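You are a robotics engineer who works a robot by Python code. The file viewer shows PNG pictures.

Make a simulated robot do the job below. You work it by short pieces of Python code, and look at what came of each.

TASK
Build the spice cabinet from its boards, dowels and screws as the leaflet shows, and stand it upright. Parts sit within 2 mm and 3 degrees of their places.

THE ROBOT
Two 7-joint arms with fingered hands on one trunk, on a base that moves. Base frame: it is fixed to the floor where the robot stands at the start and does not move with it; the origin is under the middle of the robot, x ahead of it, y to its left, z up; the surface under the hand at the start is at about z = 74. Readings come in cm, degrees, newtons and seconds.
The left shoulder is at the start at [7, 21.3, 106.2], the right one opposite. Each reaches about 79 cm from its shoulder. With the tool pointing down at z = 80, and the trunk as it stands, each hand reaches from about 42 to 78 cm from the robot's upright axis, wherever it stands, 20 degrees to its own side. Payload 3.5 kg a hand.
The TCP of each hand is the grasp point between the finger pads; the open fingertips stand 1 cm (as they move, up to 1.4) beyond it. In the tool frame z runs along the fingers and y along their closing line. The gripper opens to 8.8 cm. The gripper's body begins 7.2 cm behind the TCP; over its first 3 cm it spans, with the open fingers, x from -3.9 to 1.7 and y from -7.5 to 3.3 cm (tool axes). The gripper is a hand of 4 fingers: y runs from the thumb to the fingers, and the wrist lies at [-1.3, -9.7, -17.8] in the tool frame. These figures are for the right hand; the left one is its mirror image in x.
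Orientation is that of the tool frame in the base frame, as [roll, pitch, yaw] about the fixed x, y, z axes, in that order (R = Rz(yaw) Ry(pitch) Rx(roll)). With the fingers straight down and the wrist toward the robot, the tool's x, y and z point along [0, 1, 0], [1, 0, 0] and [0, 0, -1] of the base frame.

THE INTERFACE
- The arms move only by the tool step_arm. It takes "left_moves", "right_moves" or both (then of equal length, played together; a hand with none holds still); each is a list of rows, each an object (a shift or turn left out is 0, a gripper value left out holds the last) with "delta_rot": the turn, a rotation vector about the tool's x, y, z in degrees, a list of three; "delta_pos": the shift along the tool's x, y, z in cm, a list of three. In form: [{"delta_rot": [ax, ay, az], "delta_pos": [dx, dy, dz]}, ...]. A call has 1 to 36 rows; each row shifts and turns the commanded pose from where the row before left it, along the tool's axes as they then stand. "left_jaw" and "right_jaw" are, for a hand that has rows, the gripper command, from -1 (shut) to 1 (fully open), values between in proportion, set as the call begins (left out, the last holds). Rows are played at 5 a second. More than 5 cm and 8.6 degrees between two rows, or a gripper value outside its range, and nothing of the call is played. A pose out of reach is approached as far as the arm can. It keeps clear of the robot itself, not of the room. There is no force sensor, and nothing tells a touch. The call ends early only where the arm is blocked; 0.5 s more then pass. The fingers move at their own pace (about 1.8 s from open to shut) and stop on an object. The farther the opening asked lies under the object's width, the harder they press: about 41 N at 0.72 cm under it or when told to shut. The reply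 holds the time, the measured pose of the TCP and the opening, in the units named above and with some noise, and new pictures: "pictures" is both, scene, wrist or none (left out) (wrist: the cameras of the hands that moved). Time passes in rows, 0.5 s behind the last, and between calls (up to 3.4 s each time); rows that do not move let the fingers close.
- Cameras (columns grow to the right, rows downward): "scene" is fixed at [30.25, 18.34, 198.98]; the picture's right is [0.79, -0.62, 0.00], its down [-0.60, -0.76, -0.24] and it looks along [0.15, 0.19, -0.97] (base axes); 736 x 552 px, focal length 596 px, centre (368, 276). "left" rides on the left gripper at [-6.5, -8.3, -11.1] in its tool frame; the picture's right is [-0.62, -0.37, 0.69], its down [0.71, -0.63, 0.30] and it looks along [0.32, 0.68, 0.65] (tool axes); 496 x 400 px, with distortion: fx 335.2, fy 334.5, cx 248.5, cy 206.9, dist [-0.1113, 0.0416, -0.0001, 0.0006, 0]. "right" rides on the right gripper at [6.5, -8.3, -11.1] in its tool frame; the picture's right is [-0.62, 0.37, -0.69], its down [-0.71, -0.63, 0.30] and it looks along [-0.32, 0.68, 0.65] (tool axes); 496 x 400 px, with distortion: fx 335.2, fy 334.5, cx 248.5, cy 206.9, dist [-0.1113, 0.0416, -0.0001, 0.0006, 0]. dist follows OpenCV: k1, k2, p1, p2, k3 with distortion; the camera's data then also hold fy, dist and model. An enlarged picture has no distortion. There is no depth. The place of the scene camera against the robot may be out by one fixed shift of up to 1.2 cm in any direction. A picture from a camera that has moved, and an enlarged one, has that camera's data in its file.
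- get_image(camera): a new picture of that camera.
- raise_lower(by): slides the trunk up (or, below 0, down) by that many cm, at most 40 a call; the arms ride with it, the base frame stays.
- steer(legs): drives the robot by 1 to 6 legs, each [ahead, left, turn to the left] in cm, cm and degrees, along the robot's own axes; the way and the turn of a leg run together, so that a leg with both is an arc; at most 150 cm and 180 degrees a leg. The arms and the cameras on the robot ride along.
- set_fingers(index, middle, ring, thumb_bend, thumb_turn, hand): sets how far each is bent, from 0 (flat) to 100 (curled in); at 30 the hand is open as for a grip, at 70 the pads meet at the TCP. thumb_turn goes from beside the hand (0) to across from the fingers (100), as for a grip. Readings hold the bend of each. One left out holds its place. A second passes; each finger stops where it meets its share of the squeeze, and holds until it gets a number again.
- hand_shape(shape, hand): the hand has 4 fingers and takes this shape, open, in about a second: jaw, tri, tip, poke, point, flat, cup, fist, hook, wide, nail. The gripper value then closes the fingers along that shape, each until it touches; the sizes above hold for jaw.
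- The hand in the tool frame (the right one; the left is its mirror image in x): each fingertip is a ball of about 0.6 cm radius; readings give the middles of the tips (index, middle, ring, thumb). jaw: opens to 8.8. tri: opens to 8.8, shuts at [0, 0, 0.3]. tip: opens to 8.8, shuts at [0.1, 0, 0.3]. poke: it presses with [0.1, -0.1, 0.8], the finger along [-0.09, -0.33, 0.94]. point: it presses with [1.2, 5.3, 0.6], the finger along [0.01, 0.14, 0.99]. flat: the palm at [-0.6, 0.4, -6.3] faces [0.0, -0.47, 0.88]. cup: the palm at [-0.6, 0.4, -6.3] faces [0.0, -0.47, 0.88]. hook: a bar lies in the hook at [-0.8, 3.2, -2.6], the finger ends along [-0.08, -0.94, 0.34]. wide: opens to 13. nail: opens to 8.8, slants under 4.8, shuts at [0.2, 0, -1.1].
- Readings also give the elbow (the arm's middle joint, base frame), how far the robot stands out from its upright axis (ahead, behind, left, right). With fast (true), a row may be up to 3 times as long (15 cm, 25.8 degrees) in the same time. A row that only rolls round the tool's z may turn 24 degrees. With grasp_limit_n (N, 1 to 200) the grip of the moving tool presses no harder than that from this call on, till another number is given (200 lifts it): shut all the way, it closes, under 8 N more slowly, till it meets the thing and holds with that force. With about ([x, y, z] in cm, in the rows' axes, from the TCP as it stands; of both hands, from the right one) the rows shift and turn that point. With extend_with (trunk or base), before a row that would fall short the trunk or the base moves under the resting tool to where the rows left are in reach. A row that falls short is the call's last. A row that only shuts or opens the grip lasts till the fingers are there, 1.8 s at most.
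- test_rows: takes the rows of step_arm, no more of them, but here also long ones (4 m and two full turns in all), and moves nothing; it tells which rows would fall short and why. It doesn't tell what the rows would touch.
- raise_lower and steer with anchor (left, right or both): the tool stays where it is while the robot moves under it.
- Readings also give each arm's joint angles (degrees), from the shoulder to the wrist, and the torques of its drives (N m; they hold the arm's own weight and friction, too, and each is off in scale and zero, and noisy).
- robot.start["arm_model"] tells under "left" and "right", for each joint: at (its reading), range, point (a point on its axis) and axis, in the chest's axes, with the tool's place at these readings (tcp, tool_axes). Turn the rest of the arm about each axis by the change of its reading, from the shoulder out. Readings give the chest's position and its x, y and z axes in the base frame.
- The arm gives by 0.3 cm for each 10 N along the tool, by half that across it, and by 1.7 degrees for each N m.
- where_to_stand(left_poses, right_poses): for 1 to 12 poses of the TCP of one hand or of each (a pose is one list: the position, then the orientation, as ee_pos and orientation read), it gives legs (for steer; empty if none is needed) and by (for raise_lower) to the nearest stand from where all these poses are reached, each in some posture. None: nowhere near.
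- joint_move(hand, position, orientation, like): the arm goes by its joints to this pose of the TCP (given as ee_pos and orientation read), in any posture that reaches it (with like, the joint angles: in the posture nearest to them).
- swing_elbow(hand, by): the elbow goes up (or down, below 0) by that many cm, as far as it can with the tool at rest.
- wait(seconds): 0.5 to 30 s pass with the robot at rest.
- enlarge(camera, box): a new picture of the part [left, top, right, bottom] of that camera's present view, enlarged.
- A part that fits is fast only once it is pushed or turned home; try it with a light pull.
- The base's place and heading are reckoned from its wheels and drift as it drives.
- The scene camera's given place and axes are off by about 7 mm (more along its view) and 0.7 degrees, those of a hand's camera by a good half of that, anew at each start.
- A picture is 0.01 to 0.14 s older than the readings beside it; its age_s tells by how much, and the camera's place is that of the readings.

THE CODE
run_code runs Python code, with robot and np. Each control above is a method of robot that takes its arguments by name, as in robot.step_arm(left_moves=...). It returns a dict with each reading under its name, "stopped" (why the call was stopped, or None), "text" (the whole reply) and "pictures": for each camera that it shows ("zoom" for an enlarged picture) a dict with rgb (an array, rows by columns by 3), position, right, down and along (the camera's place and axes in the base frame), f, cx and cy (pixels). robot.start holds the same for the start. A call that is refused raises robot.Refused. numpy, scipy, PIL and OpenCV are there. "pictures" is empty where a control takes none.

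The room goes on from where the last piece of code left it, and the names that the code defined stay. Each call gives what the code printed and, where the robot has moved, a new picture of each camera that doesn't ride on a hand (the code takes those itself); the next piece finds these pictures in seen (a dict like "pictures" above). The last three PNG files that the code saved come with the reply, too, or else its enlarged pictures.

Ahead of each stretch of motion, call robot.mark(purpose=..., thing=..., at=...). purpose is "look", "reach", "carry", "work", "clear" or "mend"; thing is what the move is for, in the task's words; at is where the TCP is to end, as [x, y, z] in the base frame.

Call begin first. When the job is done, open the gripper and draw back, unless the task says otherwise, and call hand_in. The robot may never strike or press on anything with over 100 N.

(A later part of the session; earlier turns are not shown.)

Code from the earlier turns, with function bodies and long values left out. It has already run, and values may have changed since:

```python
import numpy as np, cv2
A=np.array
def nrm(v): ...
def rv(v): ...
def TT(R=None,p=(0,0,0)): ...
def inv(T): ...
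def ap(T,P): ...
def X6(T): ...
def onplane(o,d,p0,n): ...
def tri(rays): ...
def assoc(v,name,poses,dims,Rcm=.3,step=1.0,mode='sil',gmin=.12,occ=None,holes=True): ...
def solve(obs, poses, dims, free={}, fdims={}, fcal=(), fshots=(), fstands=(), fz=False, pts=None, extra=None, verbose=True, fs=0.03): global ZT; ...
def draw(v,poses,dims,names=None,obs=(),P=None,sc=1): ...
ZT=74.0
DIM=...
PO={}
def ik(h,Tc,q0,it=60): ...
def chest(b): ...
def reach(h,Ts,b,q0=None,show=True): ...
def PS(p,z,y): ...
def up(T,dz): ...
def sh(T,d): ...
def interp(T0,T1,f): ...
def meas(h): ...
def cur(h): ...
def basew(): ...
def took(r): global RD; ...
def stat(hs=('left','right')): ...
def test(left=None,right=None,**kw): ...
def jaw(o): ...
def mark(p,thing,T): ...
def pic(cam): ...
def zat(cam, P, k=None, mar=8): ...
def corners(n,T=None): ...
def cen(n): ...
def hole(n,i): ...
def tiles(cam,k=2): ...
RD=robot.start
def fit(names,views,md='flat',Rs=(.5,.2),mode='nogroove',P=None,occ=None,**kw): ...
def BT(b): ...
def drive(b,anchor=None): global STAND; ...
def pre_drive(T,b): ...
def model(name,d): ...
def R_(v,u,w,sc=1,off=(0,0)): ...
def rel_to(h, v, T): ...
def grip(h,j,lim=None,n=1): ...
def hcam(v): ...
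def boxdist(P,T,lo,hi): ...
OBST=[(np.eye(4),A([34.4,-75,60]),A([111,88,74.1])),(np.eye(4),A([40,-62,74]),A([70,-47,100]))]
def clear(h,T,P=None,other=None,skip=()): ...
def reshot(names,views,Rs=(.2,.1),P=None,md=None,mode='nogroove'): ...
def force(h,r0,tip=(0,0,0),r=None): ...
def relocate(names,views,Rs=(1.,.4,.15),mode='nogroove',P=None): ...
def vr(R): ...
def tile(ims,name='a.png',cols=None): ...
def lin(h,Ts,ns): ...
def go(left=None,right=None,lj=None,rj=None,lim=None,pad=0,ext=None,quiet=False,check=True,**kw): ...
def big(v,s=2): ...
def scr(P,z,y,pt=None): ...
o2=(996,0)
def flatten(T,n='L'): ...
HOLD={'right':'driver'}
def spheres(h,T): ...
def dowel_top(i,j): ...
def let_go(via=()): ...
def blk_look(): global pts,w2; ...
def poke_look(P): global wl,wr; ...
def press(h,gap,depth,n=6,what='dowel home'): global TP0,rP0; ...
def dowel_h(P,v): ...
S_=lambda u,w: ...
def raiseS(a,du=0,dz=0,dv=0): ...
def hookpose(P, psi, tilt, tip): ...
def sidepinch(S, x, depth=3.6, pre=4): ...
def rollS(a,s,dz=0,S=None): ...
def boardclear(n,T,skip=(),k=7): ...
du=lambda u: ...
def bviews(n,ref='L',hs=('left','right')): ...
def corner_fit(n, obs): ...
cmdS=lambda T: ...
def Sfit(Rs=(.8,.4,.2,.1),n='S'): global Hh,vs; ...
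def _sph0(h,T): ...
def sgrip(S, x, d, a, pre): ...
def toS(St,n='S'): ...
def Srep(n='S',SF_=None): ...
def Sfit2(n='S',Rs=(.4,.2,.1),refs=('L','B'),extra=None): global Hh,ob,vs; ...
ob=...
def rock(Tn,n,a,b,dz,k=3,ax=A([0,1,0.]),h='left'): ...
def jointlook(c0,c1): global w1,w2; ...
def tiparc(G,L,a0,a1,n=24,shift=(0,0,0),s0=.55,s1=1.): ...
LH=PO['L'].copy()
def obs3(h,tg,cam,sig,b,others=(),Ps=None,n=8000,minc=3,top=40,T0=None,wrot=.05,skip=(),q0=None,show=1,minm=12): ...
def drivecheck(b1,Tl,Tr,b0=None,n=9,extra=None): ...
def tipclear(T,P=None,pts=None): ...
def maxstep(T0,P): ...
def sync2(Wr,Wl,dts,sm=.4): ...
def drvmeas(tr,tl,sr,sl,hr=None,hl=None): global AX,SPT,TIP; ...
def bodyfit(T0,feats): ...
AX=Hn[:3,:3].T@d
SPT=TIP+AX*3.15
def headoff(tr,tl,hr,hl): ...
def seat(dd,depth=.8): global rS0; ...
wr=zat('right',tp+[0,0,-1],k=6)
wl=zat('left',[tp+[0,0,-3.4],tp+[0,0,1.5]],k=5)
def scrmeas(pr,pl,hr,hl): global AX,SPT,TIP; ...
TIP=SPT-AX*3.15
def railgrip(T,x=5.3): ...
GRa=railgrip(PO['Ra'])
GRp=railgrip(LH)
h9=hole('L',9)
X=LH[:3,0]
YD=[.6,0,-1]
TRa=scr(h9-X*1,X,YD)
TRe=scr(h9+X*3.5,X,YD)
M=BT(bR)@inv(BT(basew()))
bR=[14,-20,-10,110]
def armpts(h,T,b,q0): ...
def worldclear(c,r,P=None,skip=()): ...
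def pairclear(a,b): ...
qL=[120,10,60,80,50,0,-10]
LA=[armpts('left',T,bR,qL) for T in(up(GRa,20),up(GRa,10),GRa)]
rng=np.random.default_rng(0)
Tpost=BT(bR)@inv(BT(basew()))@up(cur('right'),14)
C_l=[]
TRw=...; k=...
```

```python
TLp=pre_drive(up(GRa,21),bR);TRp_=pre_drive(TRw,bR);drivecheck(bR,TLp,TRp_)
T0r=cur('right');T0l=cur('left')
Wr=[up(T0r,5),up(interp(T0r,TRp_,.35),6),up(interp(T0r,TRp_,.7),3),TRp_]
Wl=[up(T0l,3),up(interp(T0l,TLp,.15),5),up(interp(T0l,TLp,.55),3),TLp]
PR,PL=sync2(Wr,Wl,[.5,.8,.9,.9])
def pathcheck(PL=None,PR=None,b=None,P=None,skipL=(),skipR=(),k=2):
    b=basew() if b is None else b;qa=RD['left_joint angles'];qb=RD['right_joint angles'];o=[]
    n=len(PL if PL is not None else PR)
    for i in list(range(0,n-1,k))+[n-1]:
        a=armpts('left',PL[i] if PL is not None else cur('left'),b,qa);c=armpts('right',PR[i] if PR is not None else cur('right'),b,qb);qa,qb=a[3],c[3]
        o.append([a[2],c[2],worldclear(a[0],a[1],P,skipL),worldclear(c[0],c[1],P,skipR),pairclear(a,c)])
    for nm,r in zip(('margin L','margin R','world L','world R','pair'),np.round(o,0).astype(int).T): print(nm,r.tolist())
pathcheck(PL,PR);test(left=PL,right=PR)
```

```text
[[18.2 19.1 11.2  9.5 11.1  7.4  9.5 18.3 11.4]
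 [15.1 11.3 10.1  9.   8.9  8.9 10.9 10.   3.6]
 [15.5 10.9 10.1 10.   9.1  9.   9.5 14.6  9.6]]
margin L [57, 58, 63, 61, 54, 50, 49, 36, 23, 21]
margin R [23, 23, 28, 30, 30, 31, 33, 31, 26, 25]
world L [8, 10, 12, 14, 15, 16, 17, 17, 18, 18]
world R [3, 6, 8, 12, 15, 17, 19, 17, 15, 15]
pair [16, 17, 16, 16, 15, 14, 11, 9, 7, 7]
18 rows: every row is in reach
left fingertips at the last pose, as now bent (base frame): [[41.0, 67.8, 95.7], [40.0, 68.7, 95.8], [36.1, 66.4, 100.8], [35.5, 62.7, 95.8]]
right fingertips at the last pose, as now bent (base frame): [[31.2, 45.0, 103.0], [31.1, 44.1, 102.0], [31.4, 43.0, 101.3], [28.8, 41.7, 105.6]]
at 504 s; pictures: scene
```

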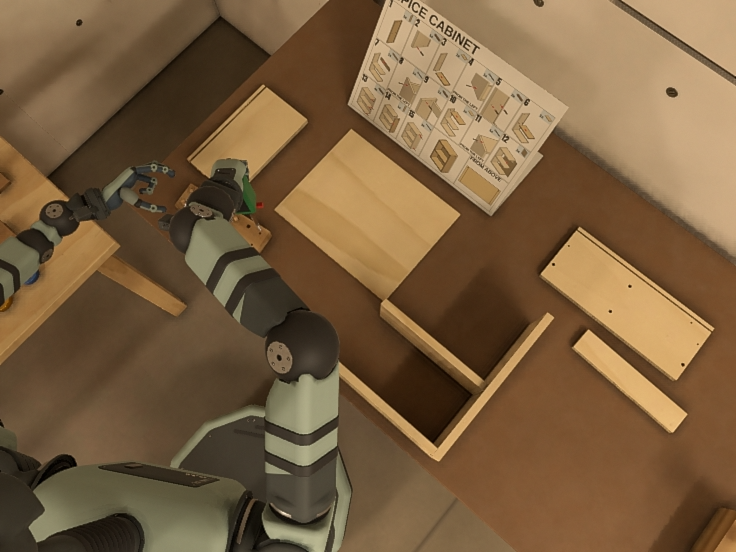

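```python
from scipy.linalg import expm,logm
def drivecheck(b1,Tl,Tr,b0=None,n=11,P=None,skipL=()):
    b0=basew() if b0 is None else b0;o=[];G_=np.real(logm(inv(BT(b0))@BT(b1)))
    a=armpts('left',Tl,b0,RD['left_joint angles']);c=armpts('right',Tr,b0,RD['right_joint angles'])
    for f in np.linspace(0,1,n):
        Bf=BT(b0)@expm(G_*f);M=Bf@inv(BT(b0));o.append([worldclear(ap(M,a[0]),a[1],P,skipL),worldclear(ap(M,c[0]),c[1],P),Bf[0,3]])
    print(np.round(o,0).astype(int).T)
    return min(min(x[:2]) for x in o)
assert drivecheck(bR,TLp,TRp_)>2
mark('reach','rail',GRa)
took(robot.hand_shape(shape='jaw',hand='left'))
go(left=PL,right=PR,lj=jaw(7))
drive(bR)
vR=tiles('right');vL=tiles('left')
relocate(['L','B','S','R','Ra'],vR+vL,Rs=(1.5,.8,.4,.15))
tile([draw(pic('right'),PO,DIM),draw(pic('left'),PO,DIM)],'a.png');stat()
```

```text
[[18 20 15 11 12 14  9  8 13 19 11]
 [15 12 11  9  9  9  9  9 10  9  4]
 [-3  0  3  6  8 10 11 12 13 14 14]]
left t 510 p [49.3  57.9  95.86] dp [ 0.09  0.4  -0.12] dr [ 0.2  -0.1  -0.31] open 6.95 q [124, -2, 53, 73, 57, -6, -6] elb [ 16.  57. 125.]
right t 510 p [ 37.91  37.47 104.33] dp [0.13 0.33 0.05] dr [-0.15 -0.03  0.2 ] open 2.55 q [113, 63, 87, 118, 52, -32, 18] elb [ 40.  -4. 116.]
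base [ 14.5 -19.4  -8.8 110. ]
edges 490 med 0.016 p90 0.050 | pts 13 med 0.010 max 0.038
stand 11 shift at work [-0.12 -0.18 -0.  ] yaw -0.30 [0.06 0.05 0.07]
left t 514 p [ 75.24 -27.11  96.1 ] dp [0.39 0.3  0.12] dr [-0.   -0.1  -0.41] open 6.95 q [124, -2, 53, 73, 57, -6, -6] elb [ 49.  -7. 125.]
right t 514 p [ 53.27 -35.6  104.35] dp [0.19 0.25 0.07] dr [-0.07 -0.01  0.1 ] open 2.56 q [113, 63, 87, 118, 52, -32, 18] elb [ 28. -68. 116.]
at 514 s; pictures: scene, a.png
```

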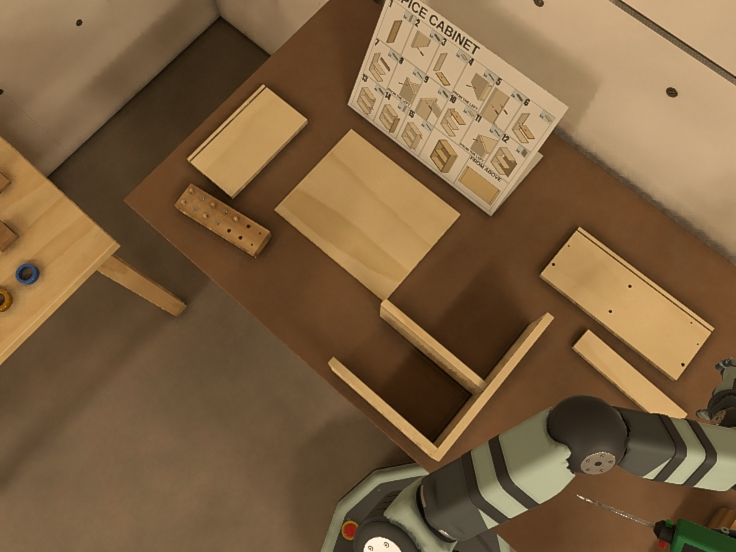

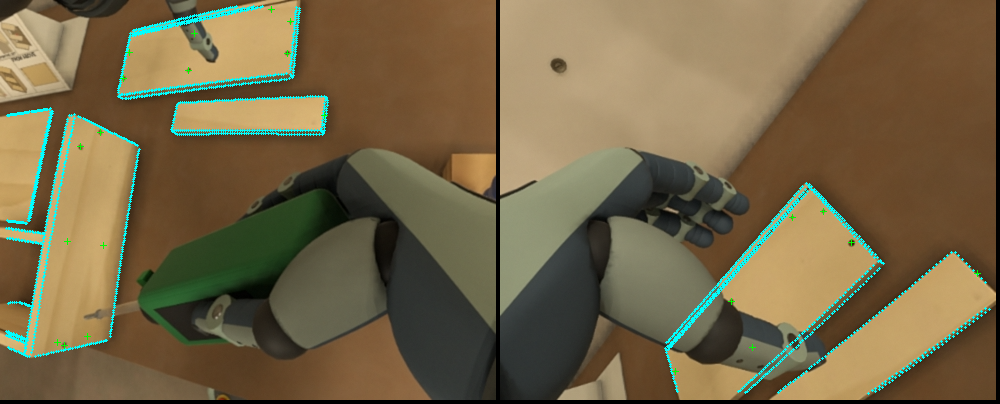

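```python
GRa=railgrip(PO['Ra'])
go(left=[up(GRa,8),(up(GRa,2.0),10)])
vL=tiles('left')
o=reshot(['Ra','R'],vL,Rs=(.6,.3,.1));Hh=hcam(vL[0])
print(ap(inv(PO['Ra']),Hh[:3,3]).round(2),vr(inv(GRa)[:3,:3]@Hh[:3,:3]).round(2),ap(inv(PO['Ra'])@Hh,RD['left_fingertips']).round(2))
wl=zat('left',hole('Ra',0),k=3)
tile([big(draw(pic('left'),PO,DIM,['Ra','R'])),big(draw(wl,PO,DIM,['Ra']))])
```

```text
left t 516 p [ 74.89 -28.46  76.91] dp [ 0.45  0.44 -0.07] dr [-0.11 -0.19 -0.63] open 6.95 q [101, -9, 42, 66, 45, 9, -2] elb [ 52. -10. 114.]
edges 124 med 0.010 p90 0.043 | pts 1 med 0.005 max 0.033
[ 5.52 14.28 30.2 ] [-0.15 -0.24  0.3 ] [[ 5.   14.01 34.32]
 [ 6.36 14.01 34.28]
 [ 7.76 14.29 34.42]
 [ 5.49 14.07 26.  ]]
at 516 s; pictures: scene, a.png
```

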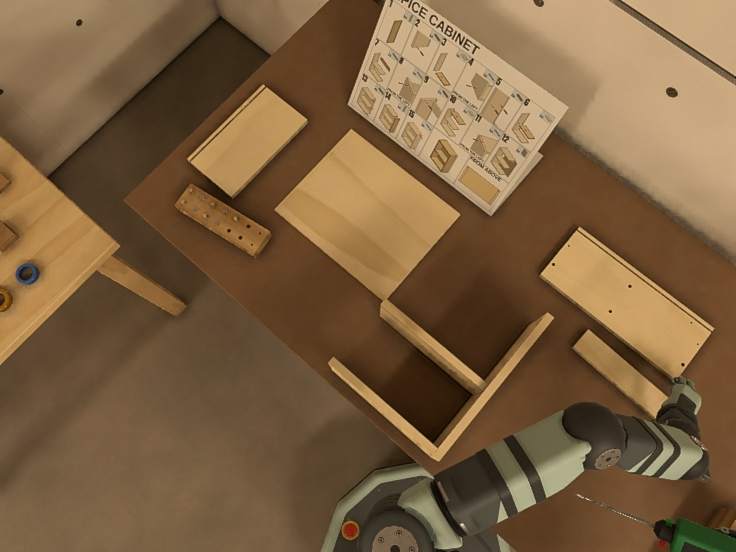

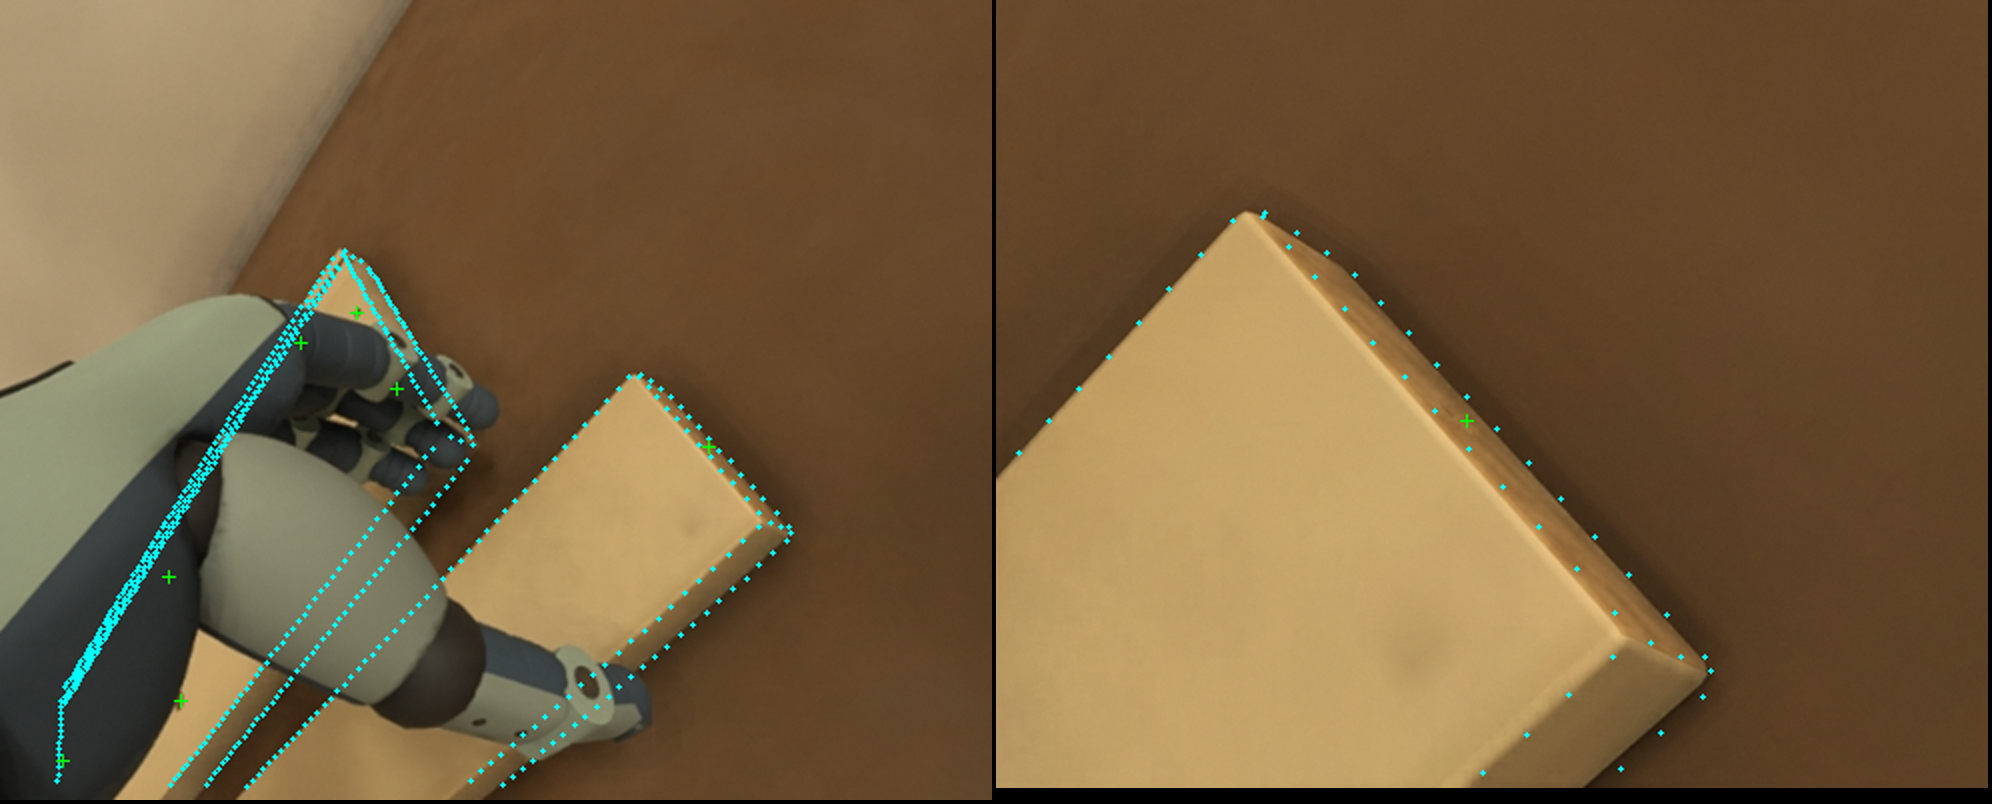

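```python
G=rel_to('left',vL[0],PO['Ra']@PS([5.3,12.3,29.8],[0,-1,0],[0,0,1]))
go(left=lin('left',[G],[4]),quiet=True);r0=RD
grip('left',-1,200,n=8);print(force('left',r0))
a=pic('left');RIN=inv(hcam(a))@PO['Ra']
mark('carry','rail',GRp)
go(left=[(up(G,2),4),(up(G,8),10)])
print(RD['left_fingertips'])
PO['Ra']=meas('left')@RIN
vs=bviews('Ra');fit(['Ra'],vs,md='6',Rs=(.8,.4,.2,.1),mode='sil');Hh=hcam(vs[0]);RIN=inv(Hh)@PO['Ra']
print(X6(RIN@PS([5.3,12.3,29.8],[0,-1,0],[0,0,1])).round(2))
tile([draw(pic('left'),PO,DIM,['Ra']),draw(vs[-2],PO,DIM,['Ra']),draw(vs[-1],PO,DIM,['Ra'])])
```

```text
left open 3.07 [[-0.3, 2.67, 0.26], [0.83, 2.7, 0.39], [2.31, 2.62, 0.04], [-0.03, -2.89, 0.33]] [51.0, 51.0, 52.0, 55.0, 100.0]
[ 1.2 -0.  -1.7]
left t 522 p [ 74.3  -28.64  83.1 ] dp [0.28 0.46 0.09] dr [ 0.06 -0.05 -0.32] open 3.1 q [109, -7, 47, 71, 51, 6, -2] elb [ 51.  -9. 117.]
[[-0.3, 2.67, 0.26], [1.06, 2.76, 0.37], [2.42, 2.59, 0.01], [0.64, -2.79, 0.16]]
edges 137 med 0.061 p90 0.159 | pts 0 med 0.000 max 0.000
[ 0.37 -0.32 -0.57 -4.24  1.2  -1.86]
at 522 s; pictures: scene, a.png
```

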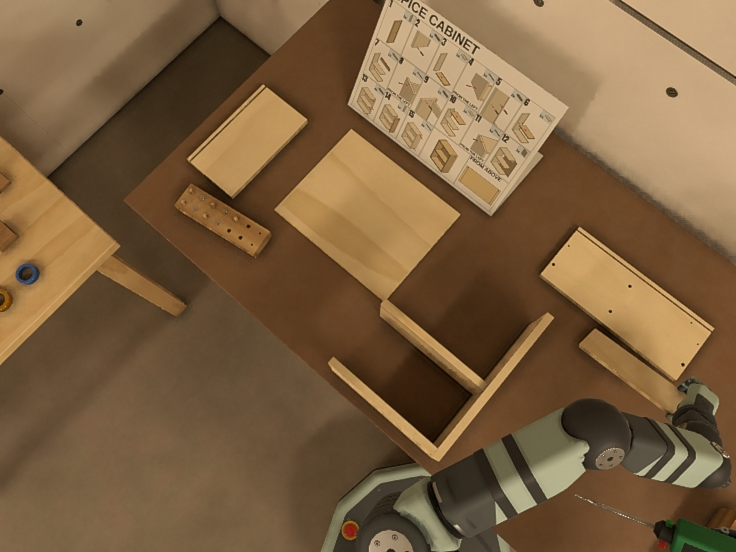

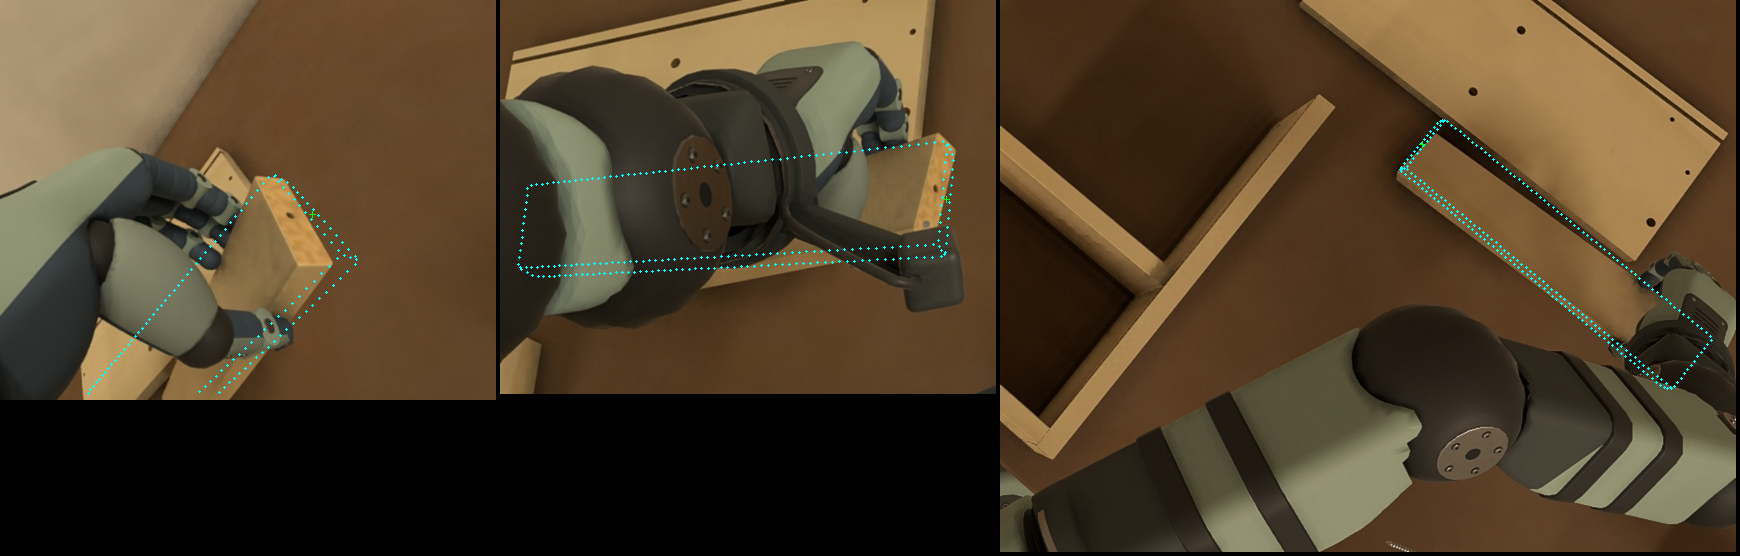

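```python
mark('mend','rail (grip it anew at the middle)',sh(G,[.3,7.6,0]))
go(left=[(up(G,2.5),8),(up(G,.15),4)],quiet=True)
grip('left',jaw(6.5),n=4)
PO['Ra']=flatten(meas('left')@inv(PS([5.3,12.4,29.8],[0,-1,0],[0,0,1])),'Ra')
vs=bviews('Ra');fit(['Ra'],vs,md='flat',Rs=(1.5,.8,.4,.2,.1),mode='sil');Hh=hcam(vs[0])
print(ap(inv(PO['Ra']),Hh[:3,3]).round(2),ap(inv(PO['Ra'])@Hh,RD['left_fingertips']).round(2),corners('Ra').round(1)[::2])
tile([draw(pic('left'),PO,DIM,['Ra']),draw(vs[-2],PO,DIM,['Ra']),draw(vs[-1],PO,DIM,['Ra'])])
```

```text
left open 6.44 [[-0.54, 3.84, 0.31], [0.96, 3.87, 0.35], [2.29, 3.95, -0.02], [0.03, -3.88, 0.22]] [41.0, 40.0, 40.0, 41.0, 99.0]
edges 130 med 0.042 p90 0.119 | pts 0 med 0.000 max 0.000
[ 4.98 12.57 29.06] [[ 4.7  12.25 32.93]
 [ 6.19 12.22 32.86]
 [ 7.53 12.59 32.85]
 [ 4.75 12.36 25.19]] [[ 72.2 -32.1  74. ]
 [ 72.2 -32.1  75.5]
 [ 75.   -7.3  74. ]
 [ 75.   -7.3  75.5]]
at 526 s; pictures: scene, a.png
```

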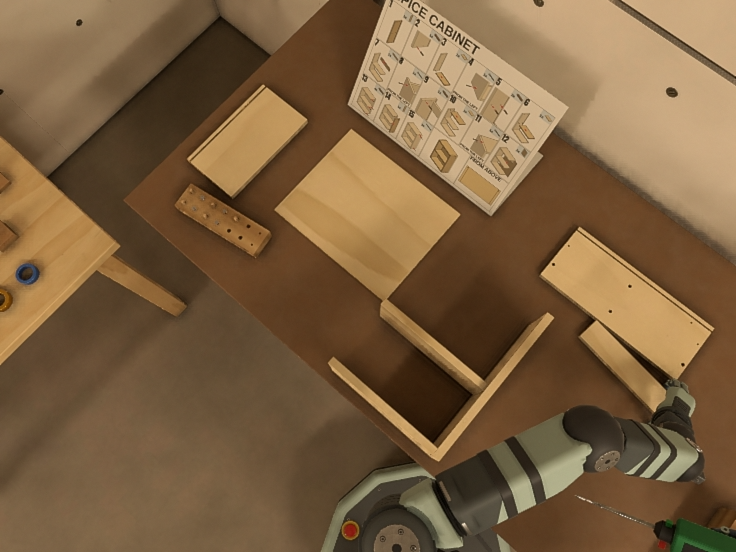

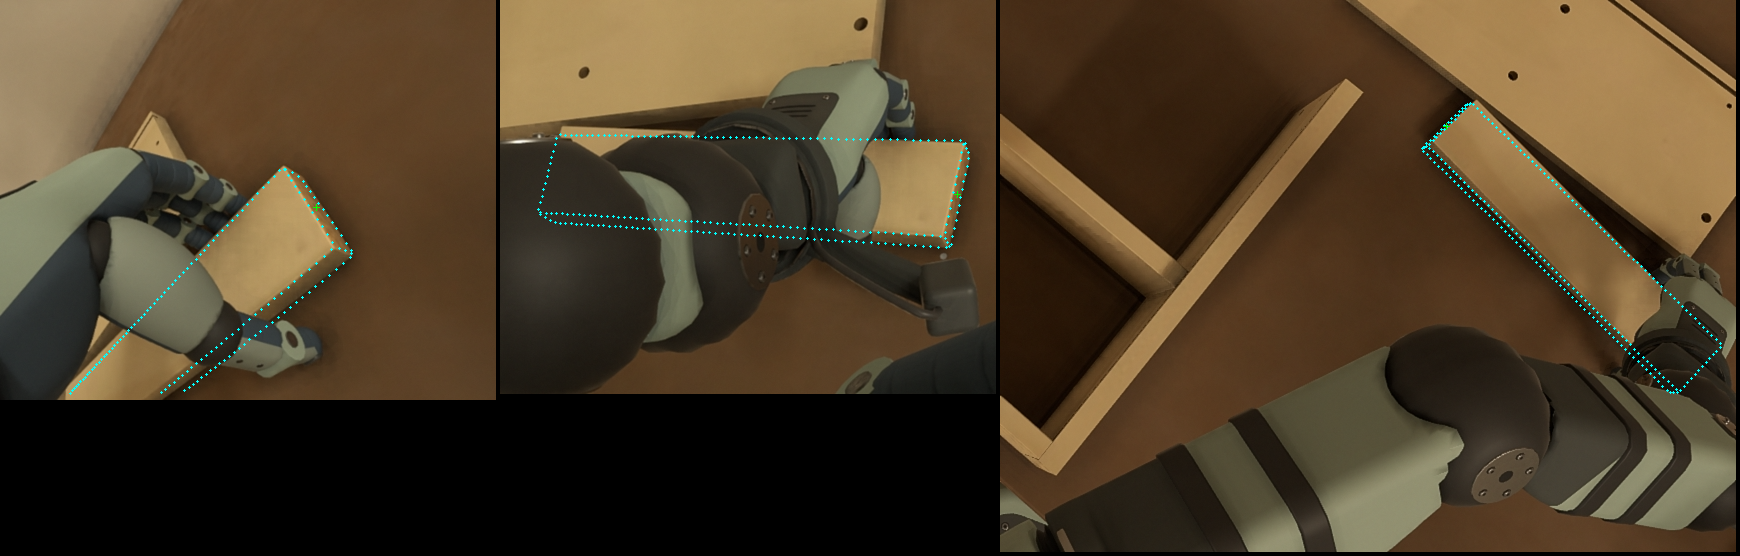

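```python
e1=hole('Ra',1);z1=zat('scene',e1,k=6);z2=zat('right',e1,k=5);z3=zat('left',e1,k=4)
fit(['Ra'],vs+[z1,z2,z3],md='6',Rs=(.8,.4,.2,.1),mode='sil');print(corners('Ra').round(2))
tile([draw(z1,PO,DIM,['Ra','R']),draw(z2,PO,DIM,['Ra','R']),draw(z3,PO,DIM,['Ra','R'])])
```

```text
edges 271 med 0.019 p90 0.113 | pts 0 med 0.000 max 0.000
[[ 72.76 -32.21  72.69]
 [ 77.36 -32.87  74.53]
 [ 72.21 -32.12  74.08]
 [ 76.81 -32.79  75.93]
 [ 76.38  -7.47  72.57]
 [ 80.98  -8.14  74.42]
 [ 75.83  -7.38  73.97]
 [ 80.43  -8.05  75.82]]
at 526 s; pictures: a.png
```

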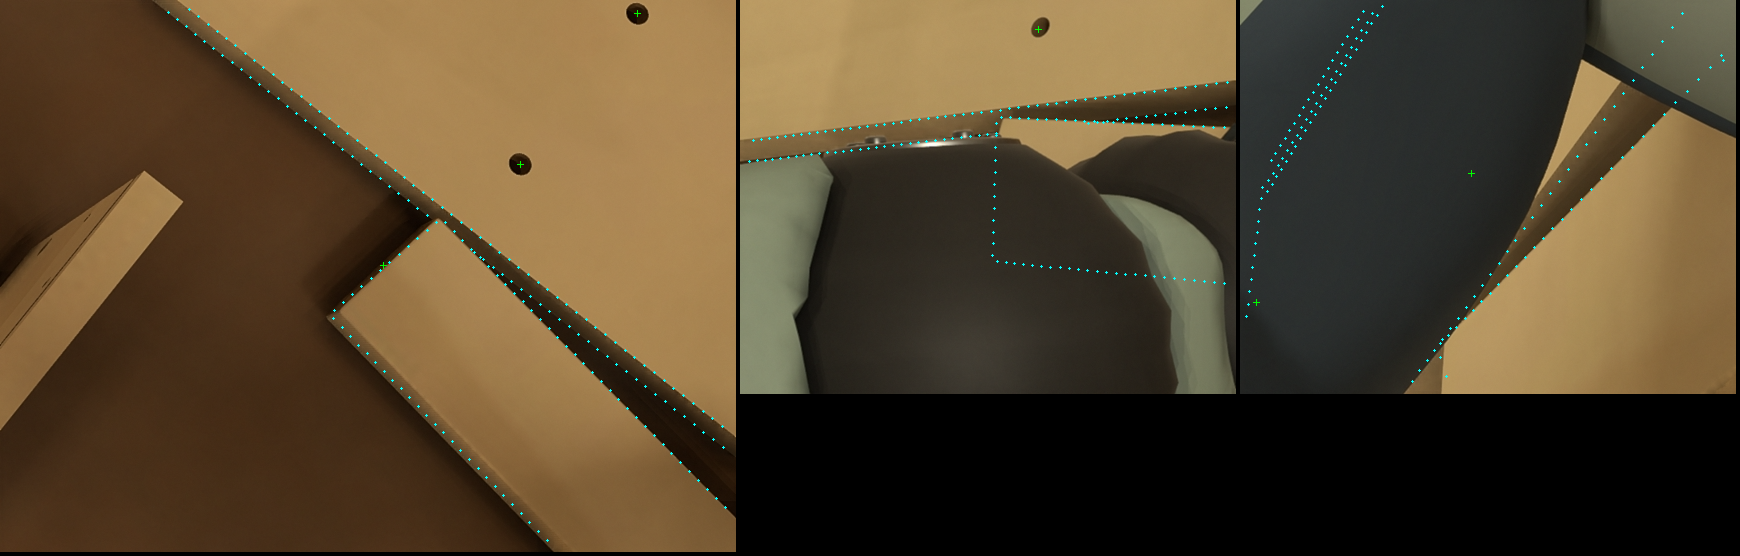

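```python
c,e=tri([R_(z1,441,219),R_(z2,262,117)]);print(c,e)
c2=onplane(*R_(z1,339,312),[0,0,ZT+1.5],[0,0,1]);c1=onplane(*R_(z1,441,219),[0,0,ZT+1.5],[0,0,1]);print(c1,c2)
a=pic('left');n1=onplane(*R_(a,283,167),[0,0,ZT+1.5],[0,0,1]);print(n1,np.linalg.norm(c1-n1))
xa=nrm(c1-n1);PO['Ra']=TT(np.stack([xa,[0,0,1],np.cross(xa,[0,0,1])],1),[0,0,0]);PO['Ra']=sh(PO['Ra'],c1-ap(PO['Ra'],[26.5,12.7,32.3]))
vs=bviews('Ra');fit(['Ra'],vs+[z1,z2,z3],md='flat',Rs=(.4,.2,.1),mode='sil',fshots=[vs[0]['shot']]);Hh=hcam(vs[0])
print(ap(inv(PO['Ra']),Hh[:3,3]).round(2),ap(inv(PO['Ra'])@Hh,RD['left_fingertips']).round(2),corners('Ra').round(1)[2::4],corners('Ra').round(1)[3::4],corners('R').round(1)[::2])
tile([draw(a,PO,DIM,['Ra']),draw(z2,PO,DIM,['Ra']),draw(z1,PO,DIM,['Ra'])])
```

```text
[80.52484835 -8.11540871 75.5672091 ] [0.021939235093910322, 0.021939235093907352]
[80.53376791 -8.1227499  75.48455114] [75.59609833 -7.36737529 75.48455114]
[ 77.14197409 -32.7132863   75.48455114] 24.82335081527184
edges 296 med 0.015 p90 0.046 | pts 0 med 0.000 max 0.000
[ 5.01 12.45 29.05] [[ 4.83 12.13 32.93]
 [ 6.33 12.09 32.81]
 [ 7.66 12.46 32.77]
 [ 4.67 12.24 25.19]] [[ 72.1 -32.1  75.5]
 [ 75.6  -7.3  75.5]] [[ 77.1 -32.8  75.5]
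 [ 80.6  -8.   75.5]] [[80.9  6.7 75.5]
 [94.9  6.7 75.5]
 [80.9  6.7 74. ]
 [94.9  6.7 74. ]]
at 526 s; pictures: a.png
```

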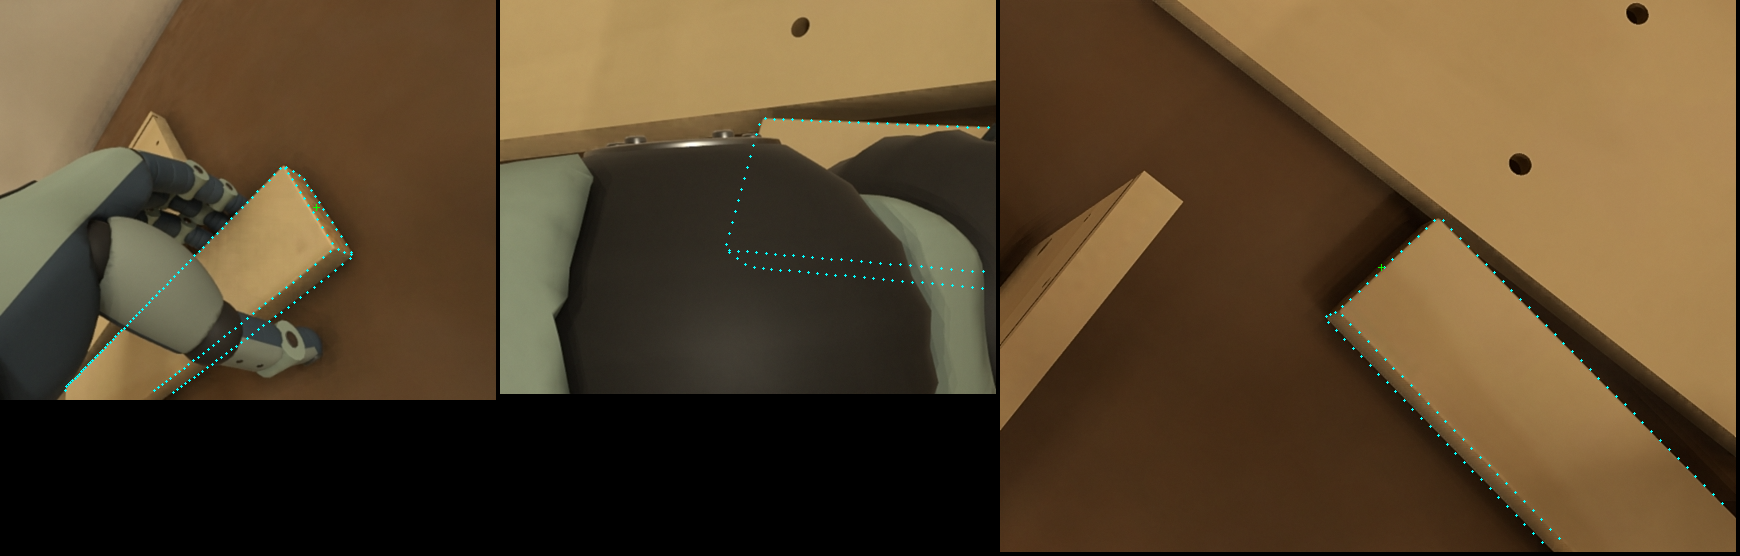

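```python
def rg(T,x,y=12.25,z=29.8): return T@PS([x,y,z],[0,-1,0],[0,0,1])@TT(rv([0,-5,0]))
Ra0=PO['Ra'].copy()
W=[rel_to('left',vs[0],T) for T in(rg(Ra0,7,12.45,29.25),rg(Ra0,11,12.45,29.15),rg(Ra0,13.1,12.35,28.9))]
go(left=lin('left',W,[2,3,3]),quiet=True)
a=pic('left');Hh=hcam(a);print(ap(inv(Ra0)@Hh,RD['left_fingertips']).round(2))
vs=bviews('Ra');fit(['Ra'],vs,md='flat',Rs=(.6,.4,.2,.1),mode='sil');print(ap(inv(PO['Ra'])@Hh,RD['left_fingertips']).round(2))
tile([draw(a,PO,DIM,['Ra']),draw(vs[-2],PO,DIM,['Ra']),draw(vs[-1],PO,DIM,['Ra'])])
```

```text
[[12.65 12.24 32.78]
 [14.1  12.01 32.83]
 [15.5  12.32 32.89]
 [13.22 12.25 25.06]]
edges 241 med 0.029 p90 0.080 | pts 0 med 0.000 max 0.000
[[12.64 12.24 32.77]
 [14.08 12.01 32.82]
 [15.49 12.32 32.88]
 [13.23 12.25 25.05]]
at 528 s; pictures: scene, a.png
```

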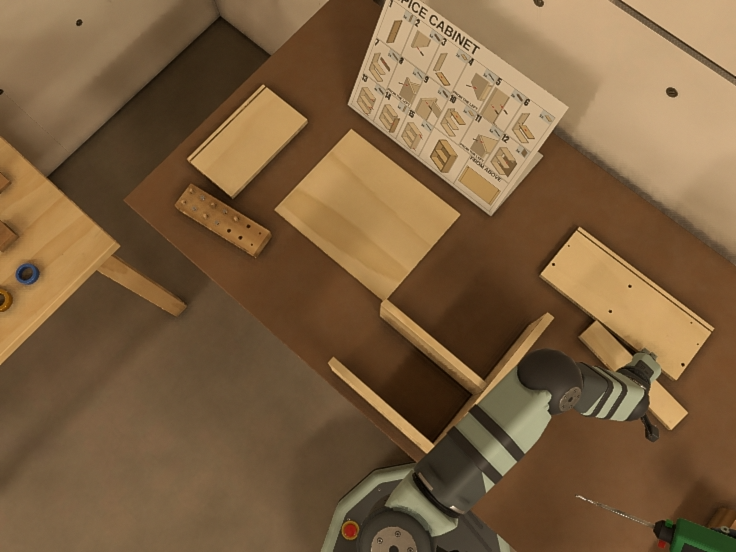

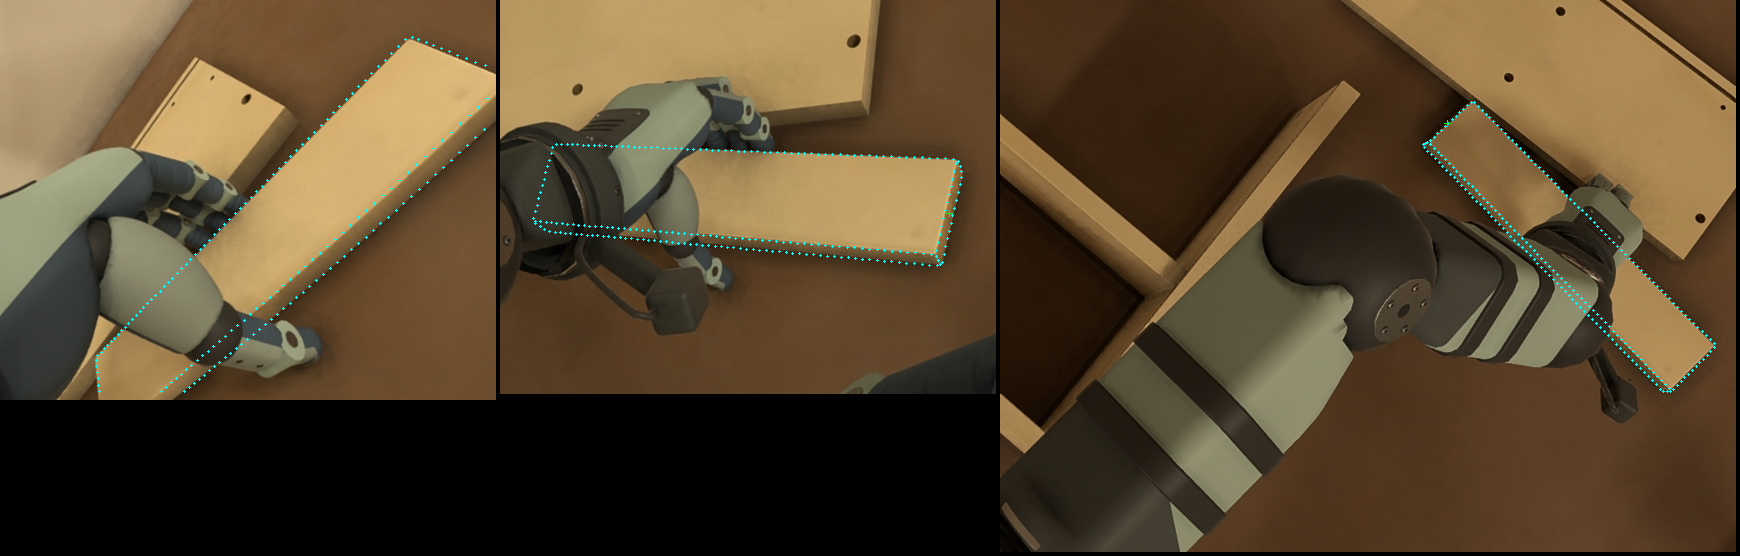

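```python
T1=cur('left')@TT(None,[0,.45,.2])
go(left=lin('left',[T1],[3]),lj=-1,lim=200,pad=6,quiet=True);print(RD['left_fingertips'])
a=pic('left');RIN=inv(hcam(a))@PO['Ra']
mark('carry','rail',LH@inv(RIN))
T0=cur('left')
go(left=[(up(T0,2),4),(up(T0,9),10)])
print(RD['left_fingertips'])
PO['Ra']=meas('left')@RIN
vs=bviews('Ra');fit(['Ra'],vs,md='6',Rs=(.8,.4,.2,.1),mode='sil');Hh=hcam(vs[0]);R0=RIN;RIN=inv(Hh)@PO['Ra']
print(X6(RIN@rg(np.eye(4),13.1)).round(2))
tile([draw(pic('left'),PO,DIM,['Ra']),draw(vs[-2],PO,DIM,['Ra']),draw(vs[-1],PO,DIM,['Ra'])])
```

```text
[[-1.22, 2.78, 0.32], [0.84, 2.81, 0.28], [2.24, 2.91, -0.01], [-0.2, -2.82, 0.29]]
left t 533 p [ 75.88 -20.75  83.83] dp [ 0.49  0.39 -0.05] dr [-0.01 -0.11 -0.37] open 3.16 q [114, 11, 42, 87, 35, 10, -10] elb [ 52.   0. 120.]
[[-0.23, 2.81, 0.24], [0.88, 2.65, 0.41], [2.17, 2.53, -0.05], [-0.42, -2.77, 0.25]]
edges 69 med 0.033 p90 0.131 | pts 0 med 0.000 max 0.000
[-1.000e-02  6.300e-01 -9.000e-02 -2.563e+01 -1.970e+00 -1.300e-01]
at 533 s; pictures: scene, a.png
```

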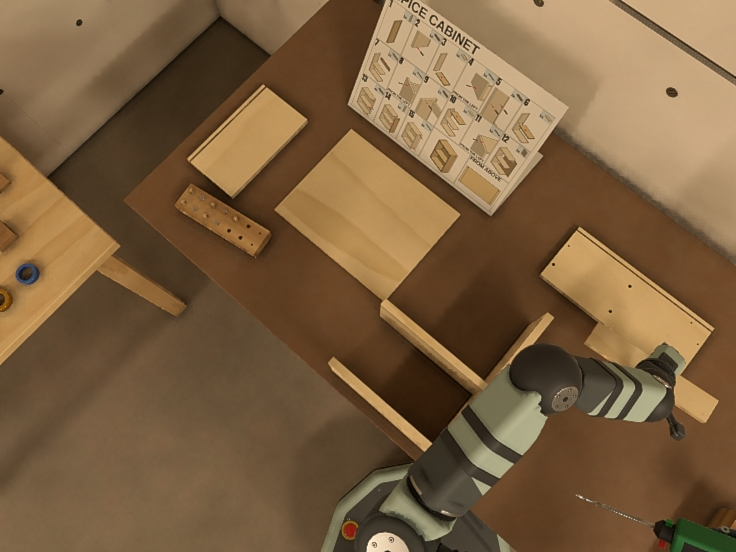

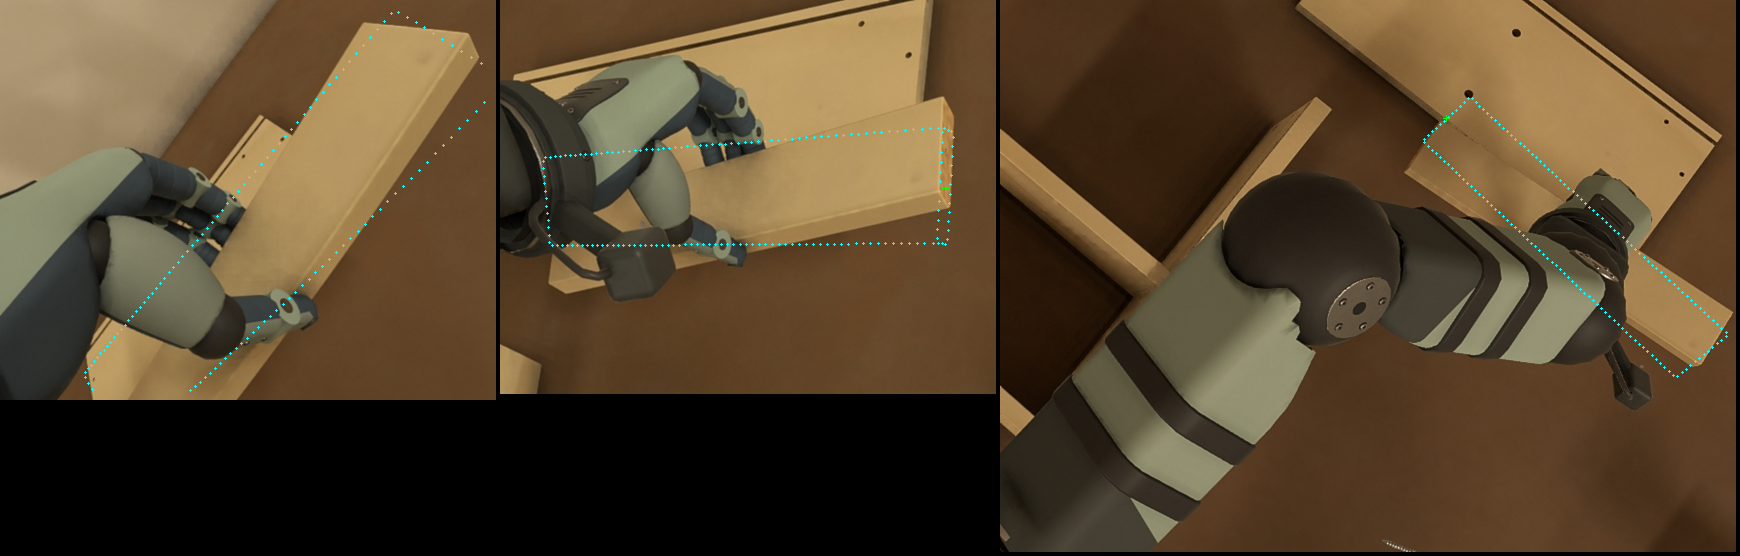

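```python
a=pic('left');PO['Ra']=meas('left')@R0
corner_fit('Ra',[(R_(a,364,23),[1.5,12.7,32.3]),(R_(a,468,34),[1.5,12.7,27.3]),(R_(a,480,62),[1.5,11.2,27.3]),(R_(vs[-2],444,97),[1.5,12.7,32.3]),(R_(vs[-2],439,190),[1.5,12.7,27.3]),(R_(vs[-2],49,283),[26.5,12.7,27.3]),(R_(vs[-2],66,294),[26.5,11.2,27.3]),(R_(vs[-1],732,313),[1.5,12.7,32.3])])
vs=bviews('Ra');fit(['Ra'],vs,md='6',Rs=(.3,.2,.1),mode='sil',fshots=[vs[0]['shot']]);Hh=hcam(vs[0]);RIN=inv(Hh)@PO['Ra']
print(X6(RIN@rg(np.eye(4),13.1)).round(2),ap(inv(RIN),RD['left_fingertips']).round(2),PO['Ra'].round(3))
tile([draw(pic('left'),PO,DIM,['Ra']),draw(vs[-2],PO,DIM,['Ra']),draw(vs[-1],PO,DIM,['Ra'])])
```

```text
corner res 0.24
edges 351 med 0.019 p90 0.088 | pts 0 med 0.000 max 0.000
[ -0.12   0.28   0.32  -0.66  -5.97 -11.27] [[12.49 12.31 32.26]
 [13.61 12.16 32.32]
 [14.9  12.65 32.46]
 [13.4  12.33 26.75]] [[-5.6000e-02  7.0000e-03  9.9800e-01  4.7056e+01]
 [ 9.9300e-01  1.0400e-01  5.5000e-02 -3.6749e+01]
 [-1.0300e-01  9.9500e-01 -1.3000e-02  7.3202e+01]
 [ 0.0000e+00  0.0000e+00  0.0000e+00  1.0000e+00]]
at 533 s; pictures: a.png
```

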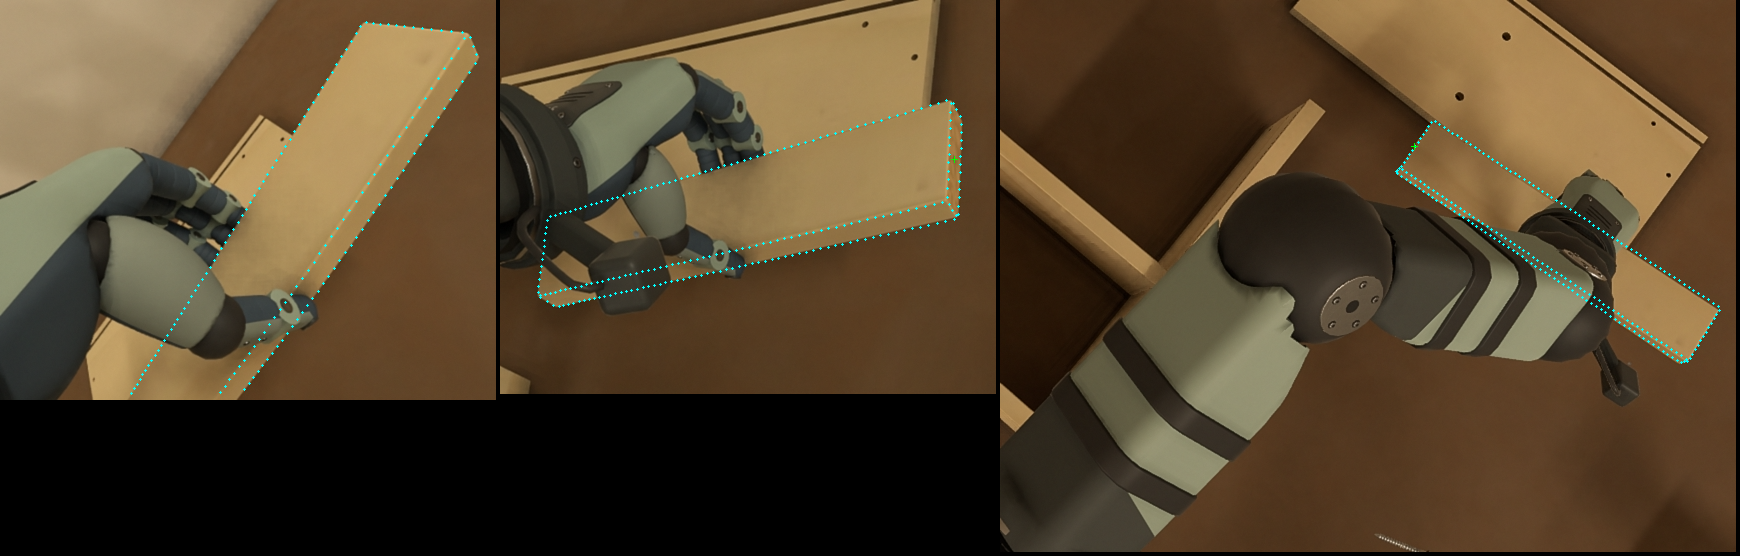

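```python
def Rafit(Rs=(.5,.3,.1),refs=None):
    global vs,Hh,RIN,ob
    vs=bviews('Ra');PO['Ra']=hcam(vs[0])@RIN
    if refs: reshot(list(refs),[v for v in vs if v['cam']=='right'],mode='sil')
    for Rc in Rs:
        ob=sum([assoc(v,'Ra',PO,DIM,Rc,mode='sil',step=.4) for v in vs],[])
        if refs: ob+=sum([assoc(v,k,PO,DIM,max(Rc*.7,.12),mode='sil',step=.4) for k in refs for v in vs[:4]],[])
        solve(ob,PO,DIM,{'Ra':'6'},fshots=[vs[0]['shot']],fs=max(Rc/5,.025),verbose=Rc==Rs[-1])
    Hh=hcam(vs[0]);RIN=inv(Hh)@PO['Ra']
    print('in hand',X6(RIN@rg(np.eye(4),13.1)).round(2),'tips',ap(inv(RIN),RD['left_fingertips']).round(2).tolist())
    d=inv(PO['L'])@PO['Ra'];print('pilot off',(ap(d,[1.5,11.95,29.8])-[1.5,11.95,29.8]).round(2),'rot',vr(d[:3,:3]).round(2))
    tile([draw(pic('left'),PO,DIM,['Ra','L']),draw(vs[-2],PO,DIM,['Ra','L']),draw(vs[-1],PO,DIM,['Ra','L'])])
c=cen('Ra');Tl=TT(LH[:3,:3],[0,0,0]);Tl=sh(Tl,c+[0,2,.5]-ap(Tl,[14,11.95,29.8]))
go(left=[toS(Tl,'Ra')],pad=2)
Rafit();print(RD['left_fingertips'],RD['left_bend'])
```

```text
left t 534 p [ 75.89 -18.69  84.23] dp [ 0.56  0.5  -0.08] dr [-0.06 -0.05 -0.46] open 3.21 q [116, 10, 39, 88, 37, 8, -14] elb [ 52.   0. 121.]
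edges 208 med 0.051 p90 0.152 | pts 0 med 0.000 max 0.000
in hand [ 0.05  0.75  1.4  -5.29 -6.61 -8.87] tips [[12.73, 13.2, 31.86], [13.62, 13.2, 31.94], [14.9, 13.51, 32.21], [13.7, 13.81, 26.41]]
pilot off [-32.35  -3.14   9.27] rot [-4.52 -2.31 -1.09]
[[0.03, 2.76, 0.27], [0.92, 2.7, 0.3], [2.24, 2.73, 0.01], [0.14, -2.81, 0.15]] [50.0, 51.0, 52.0, 60.0, 100.0]
at 534 s; pictures: scene, a.png
```

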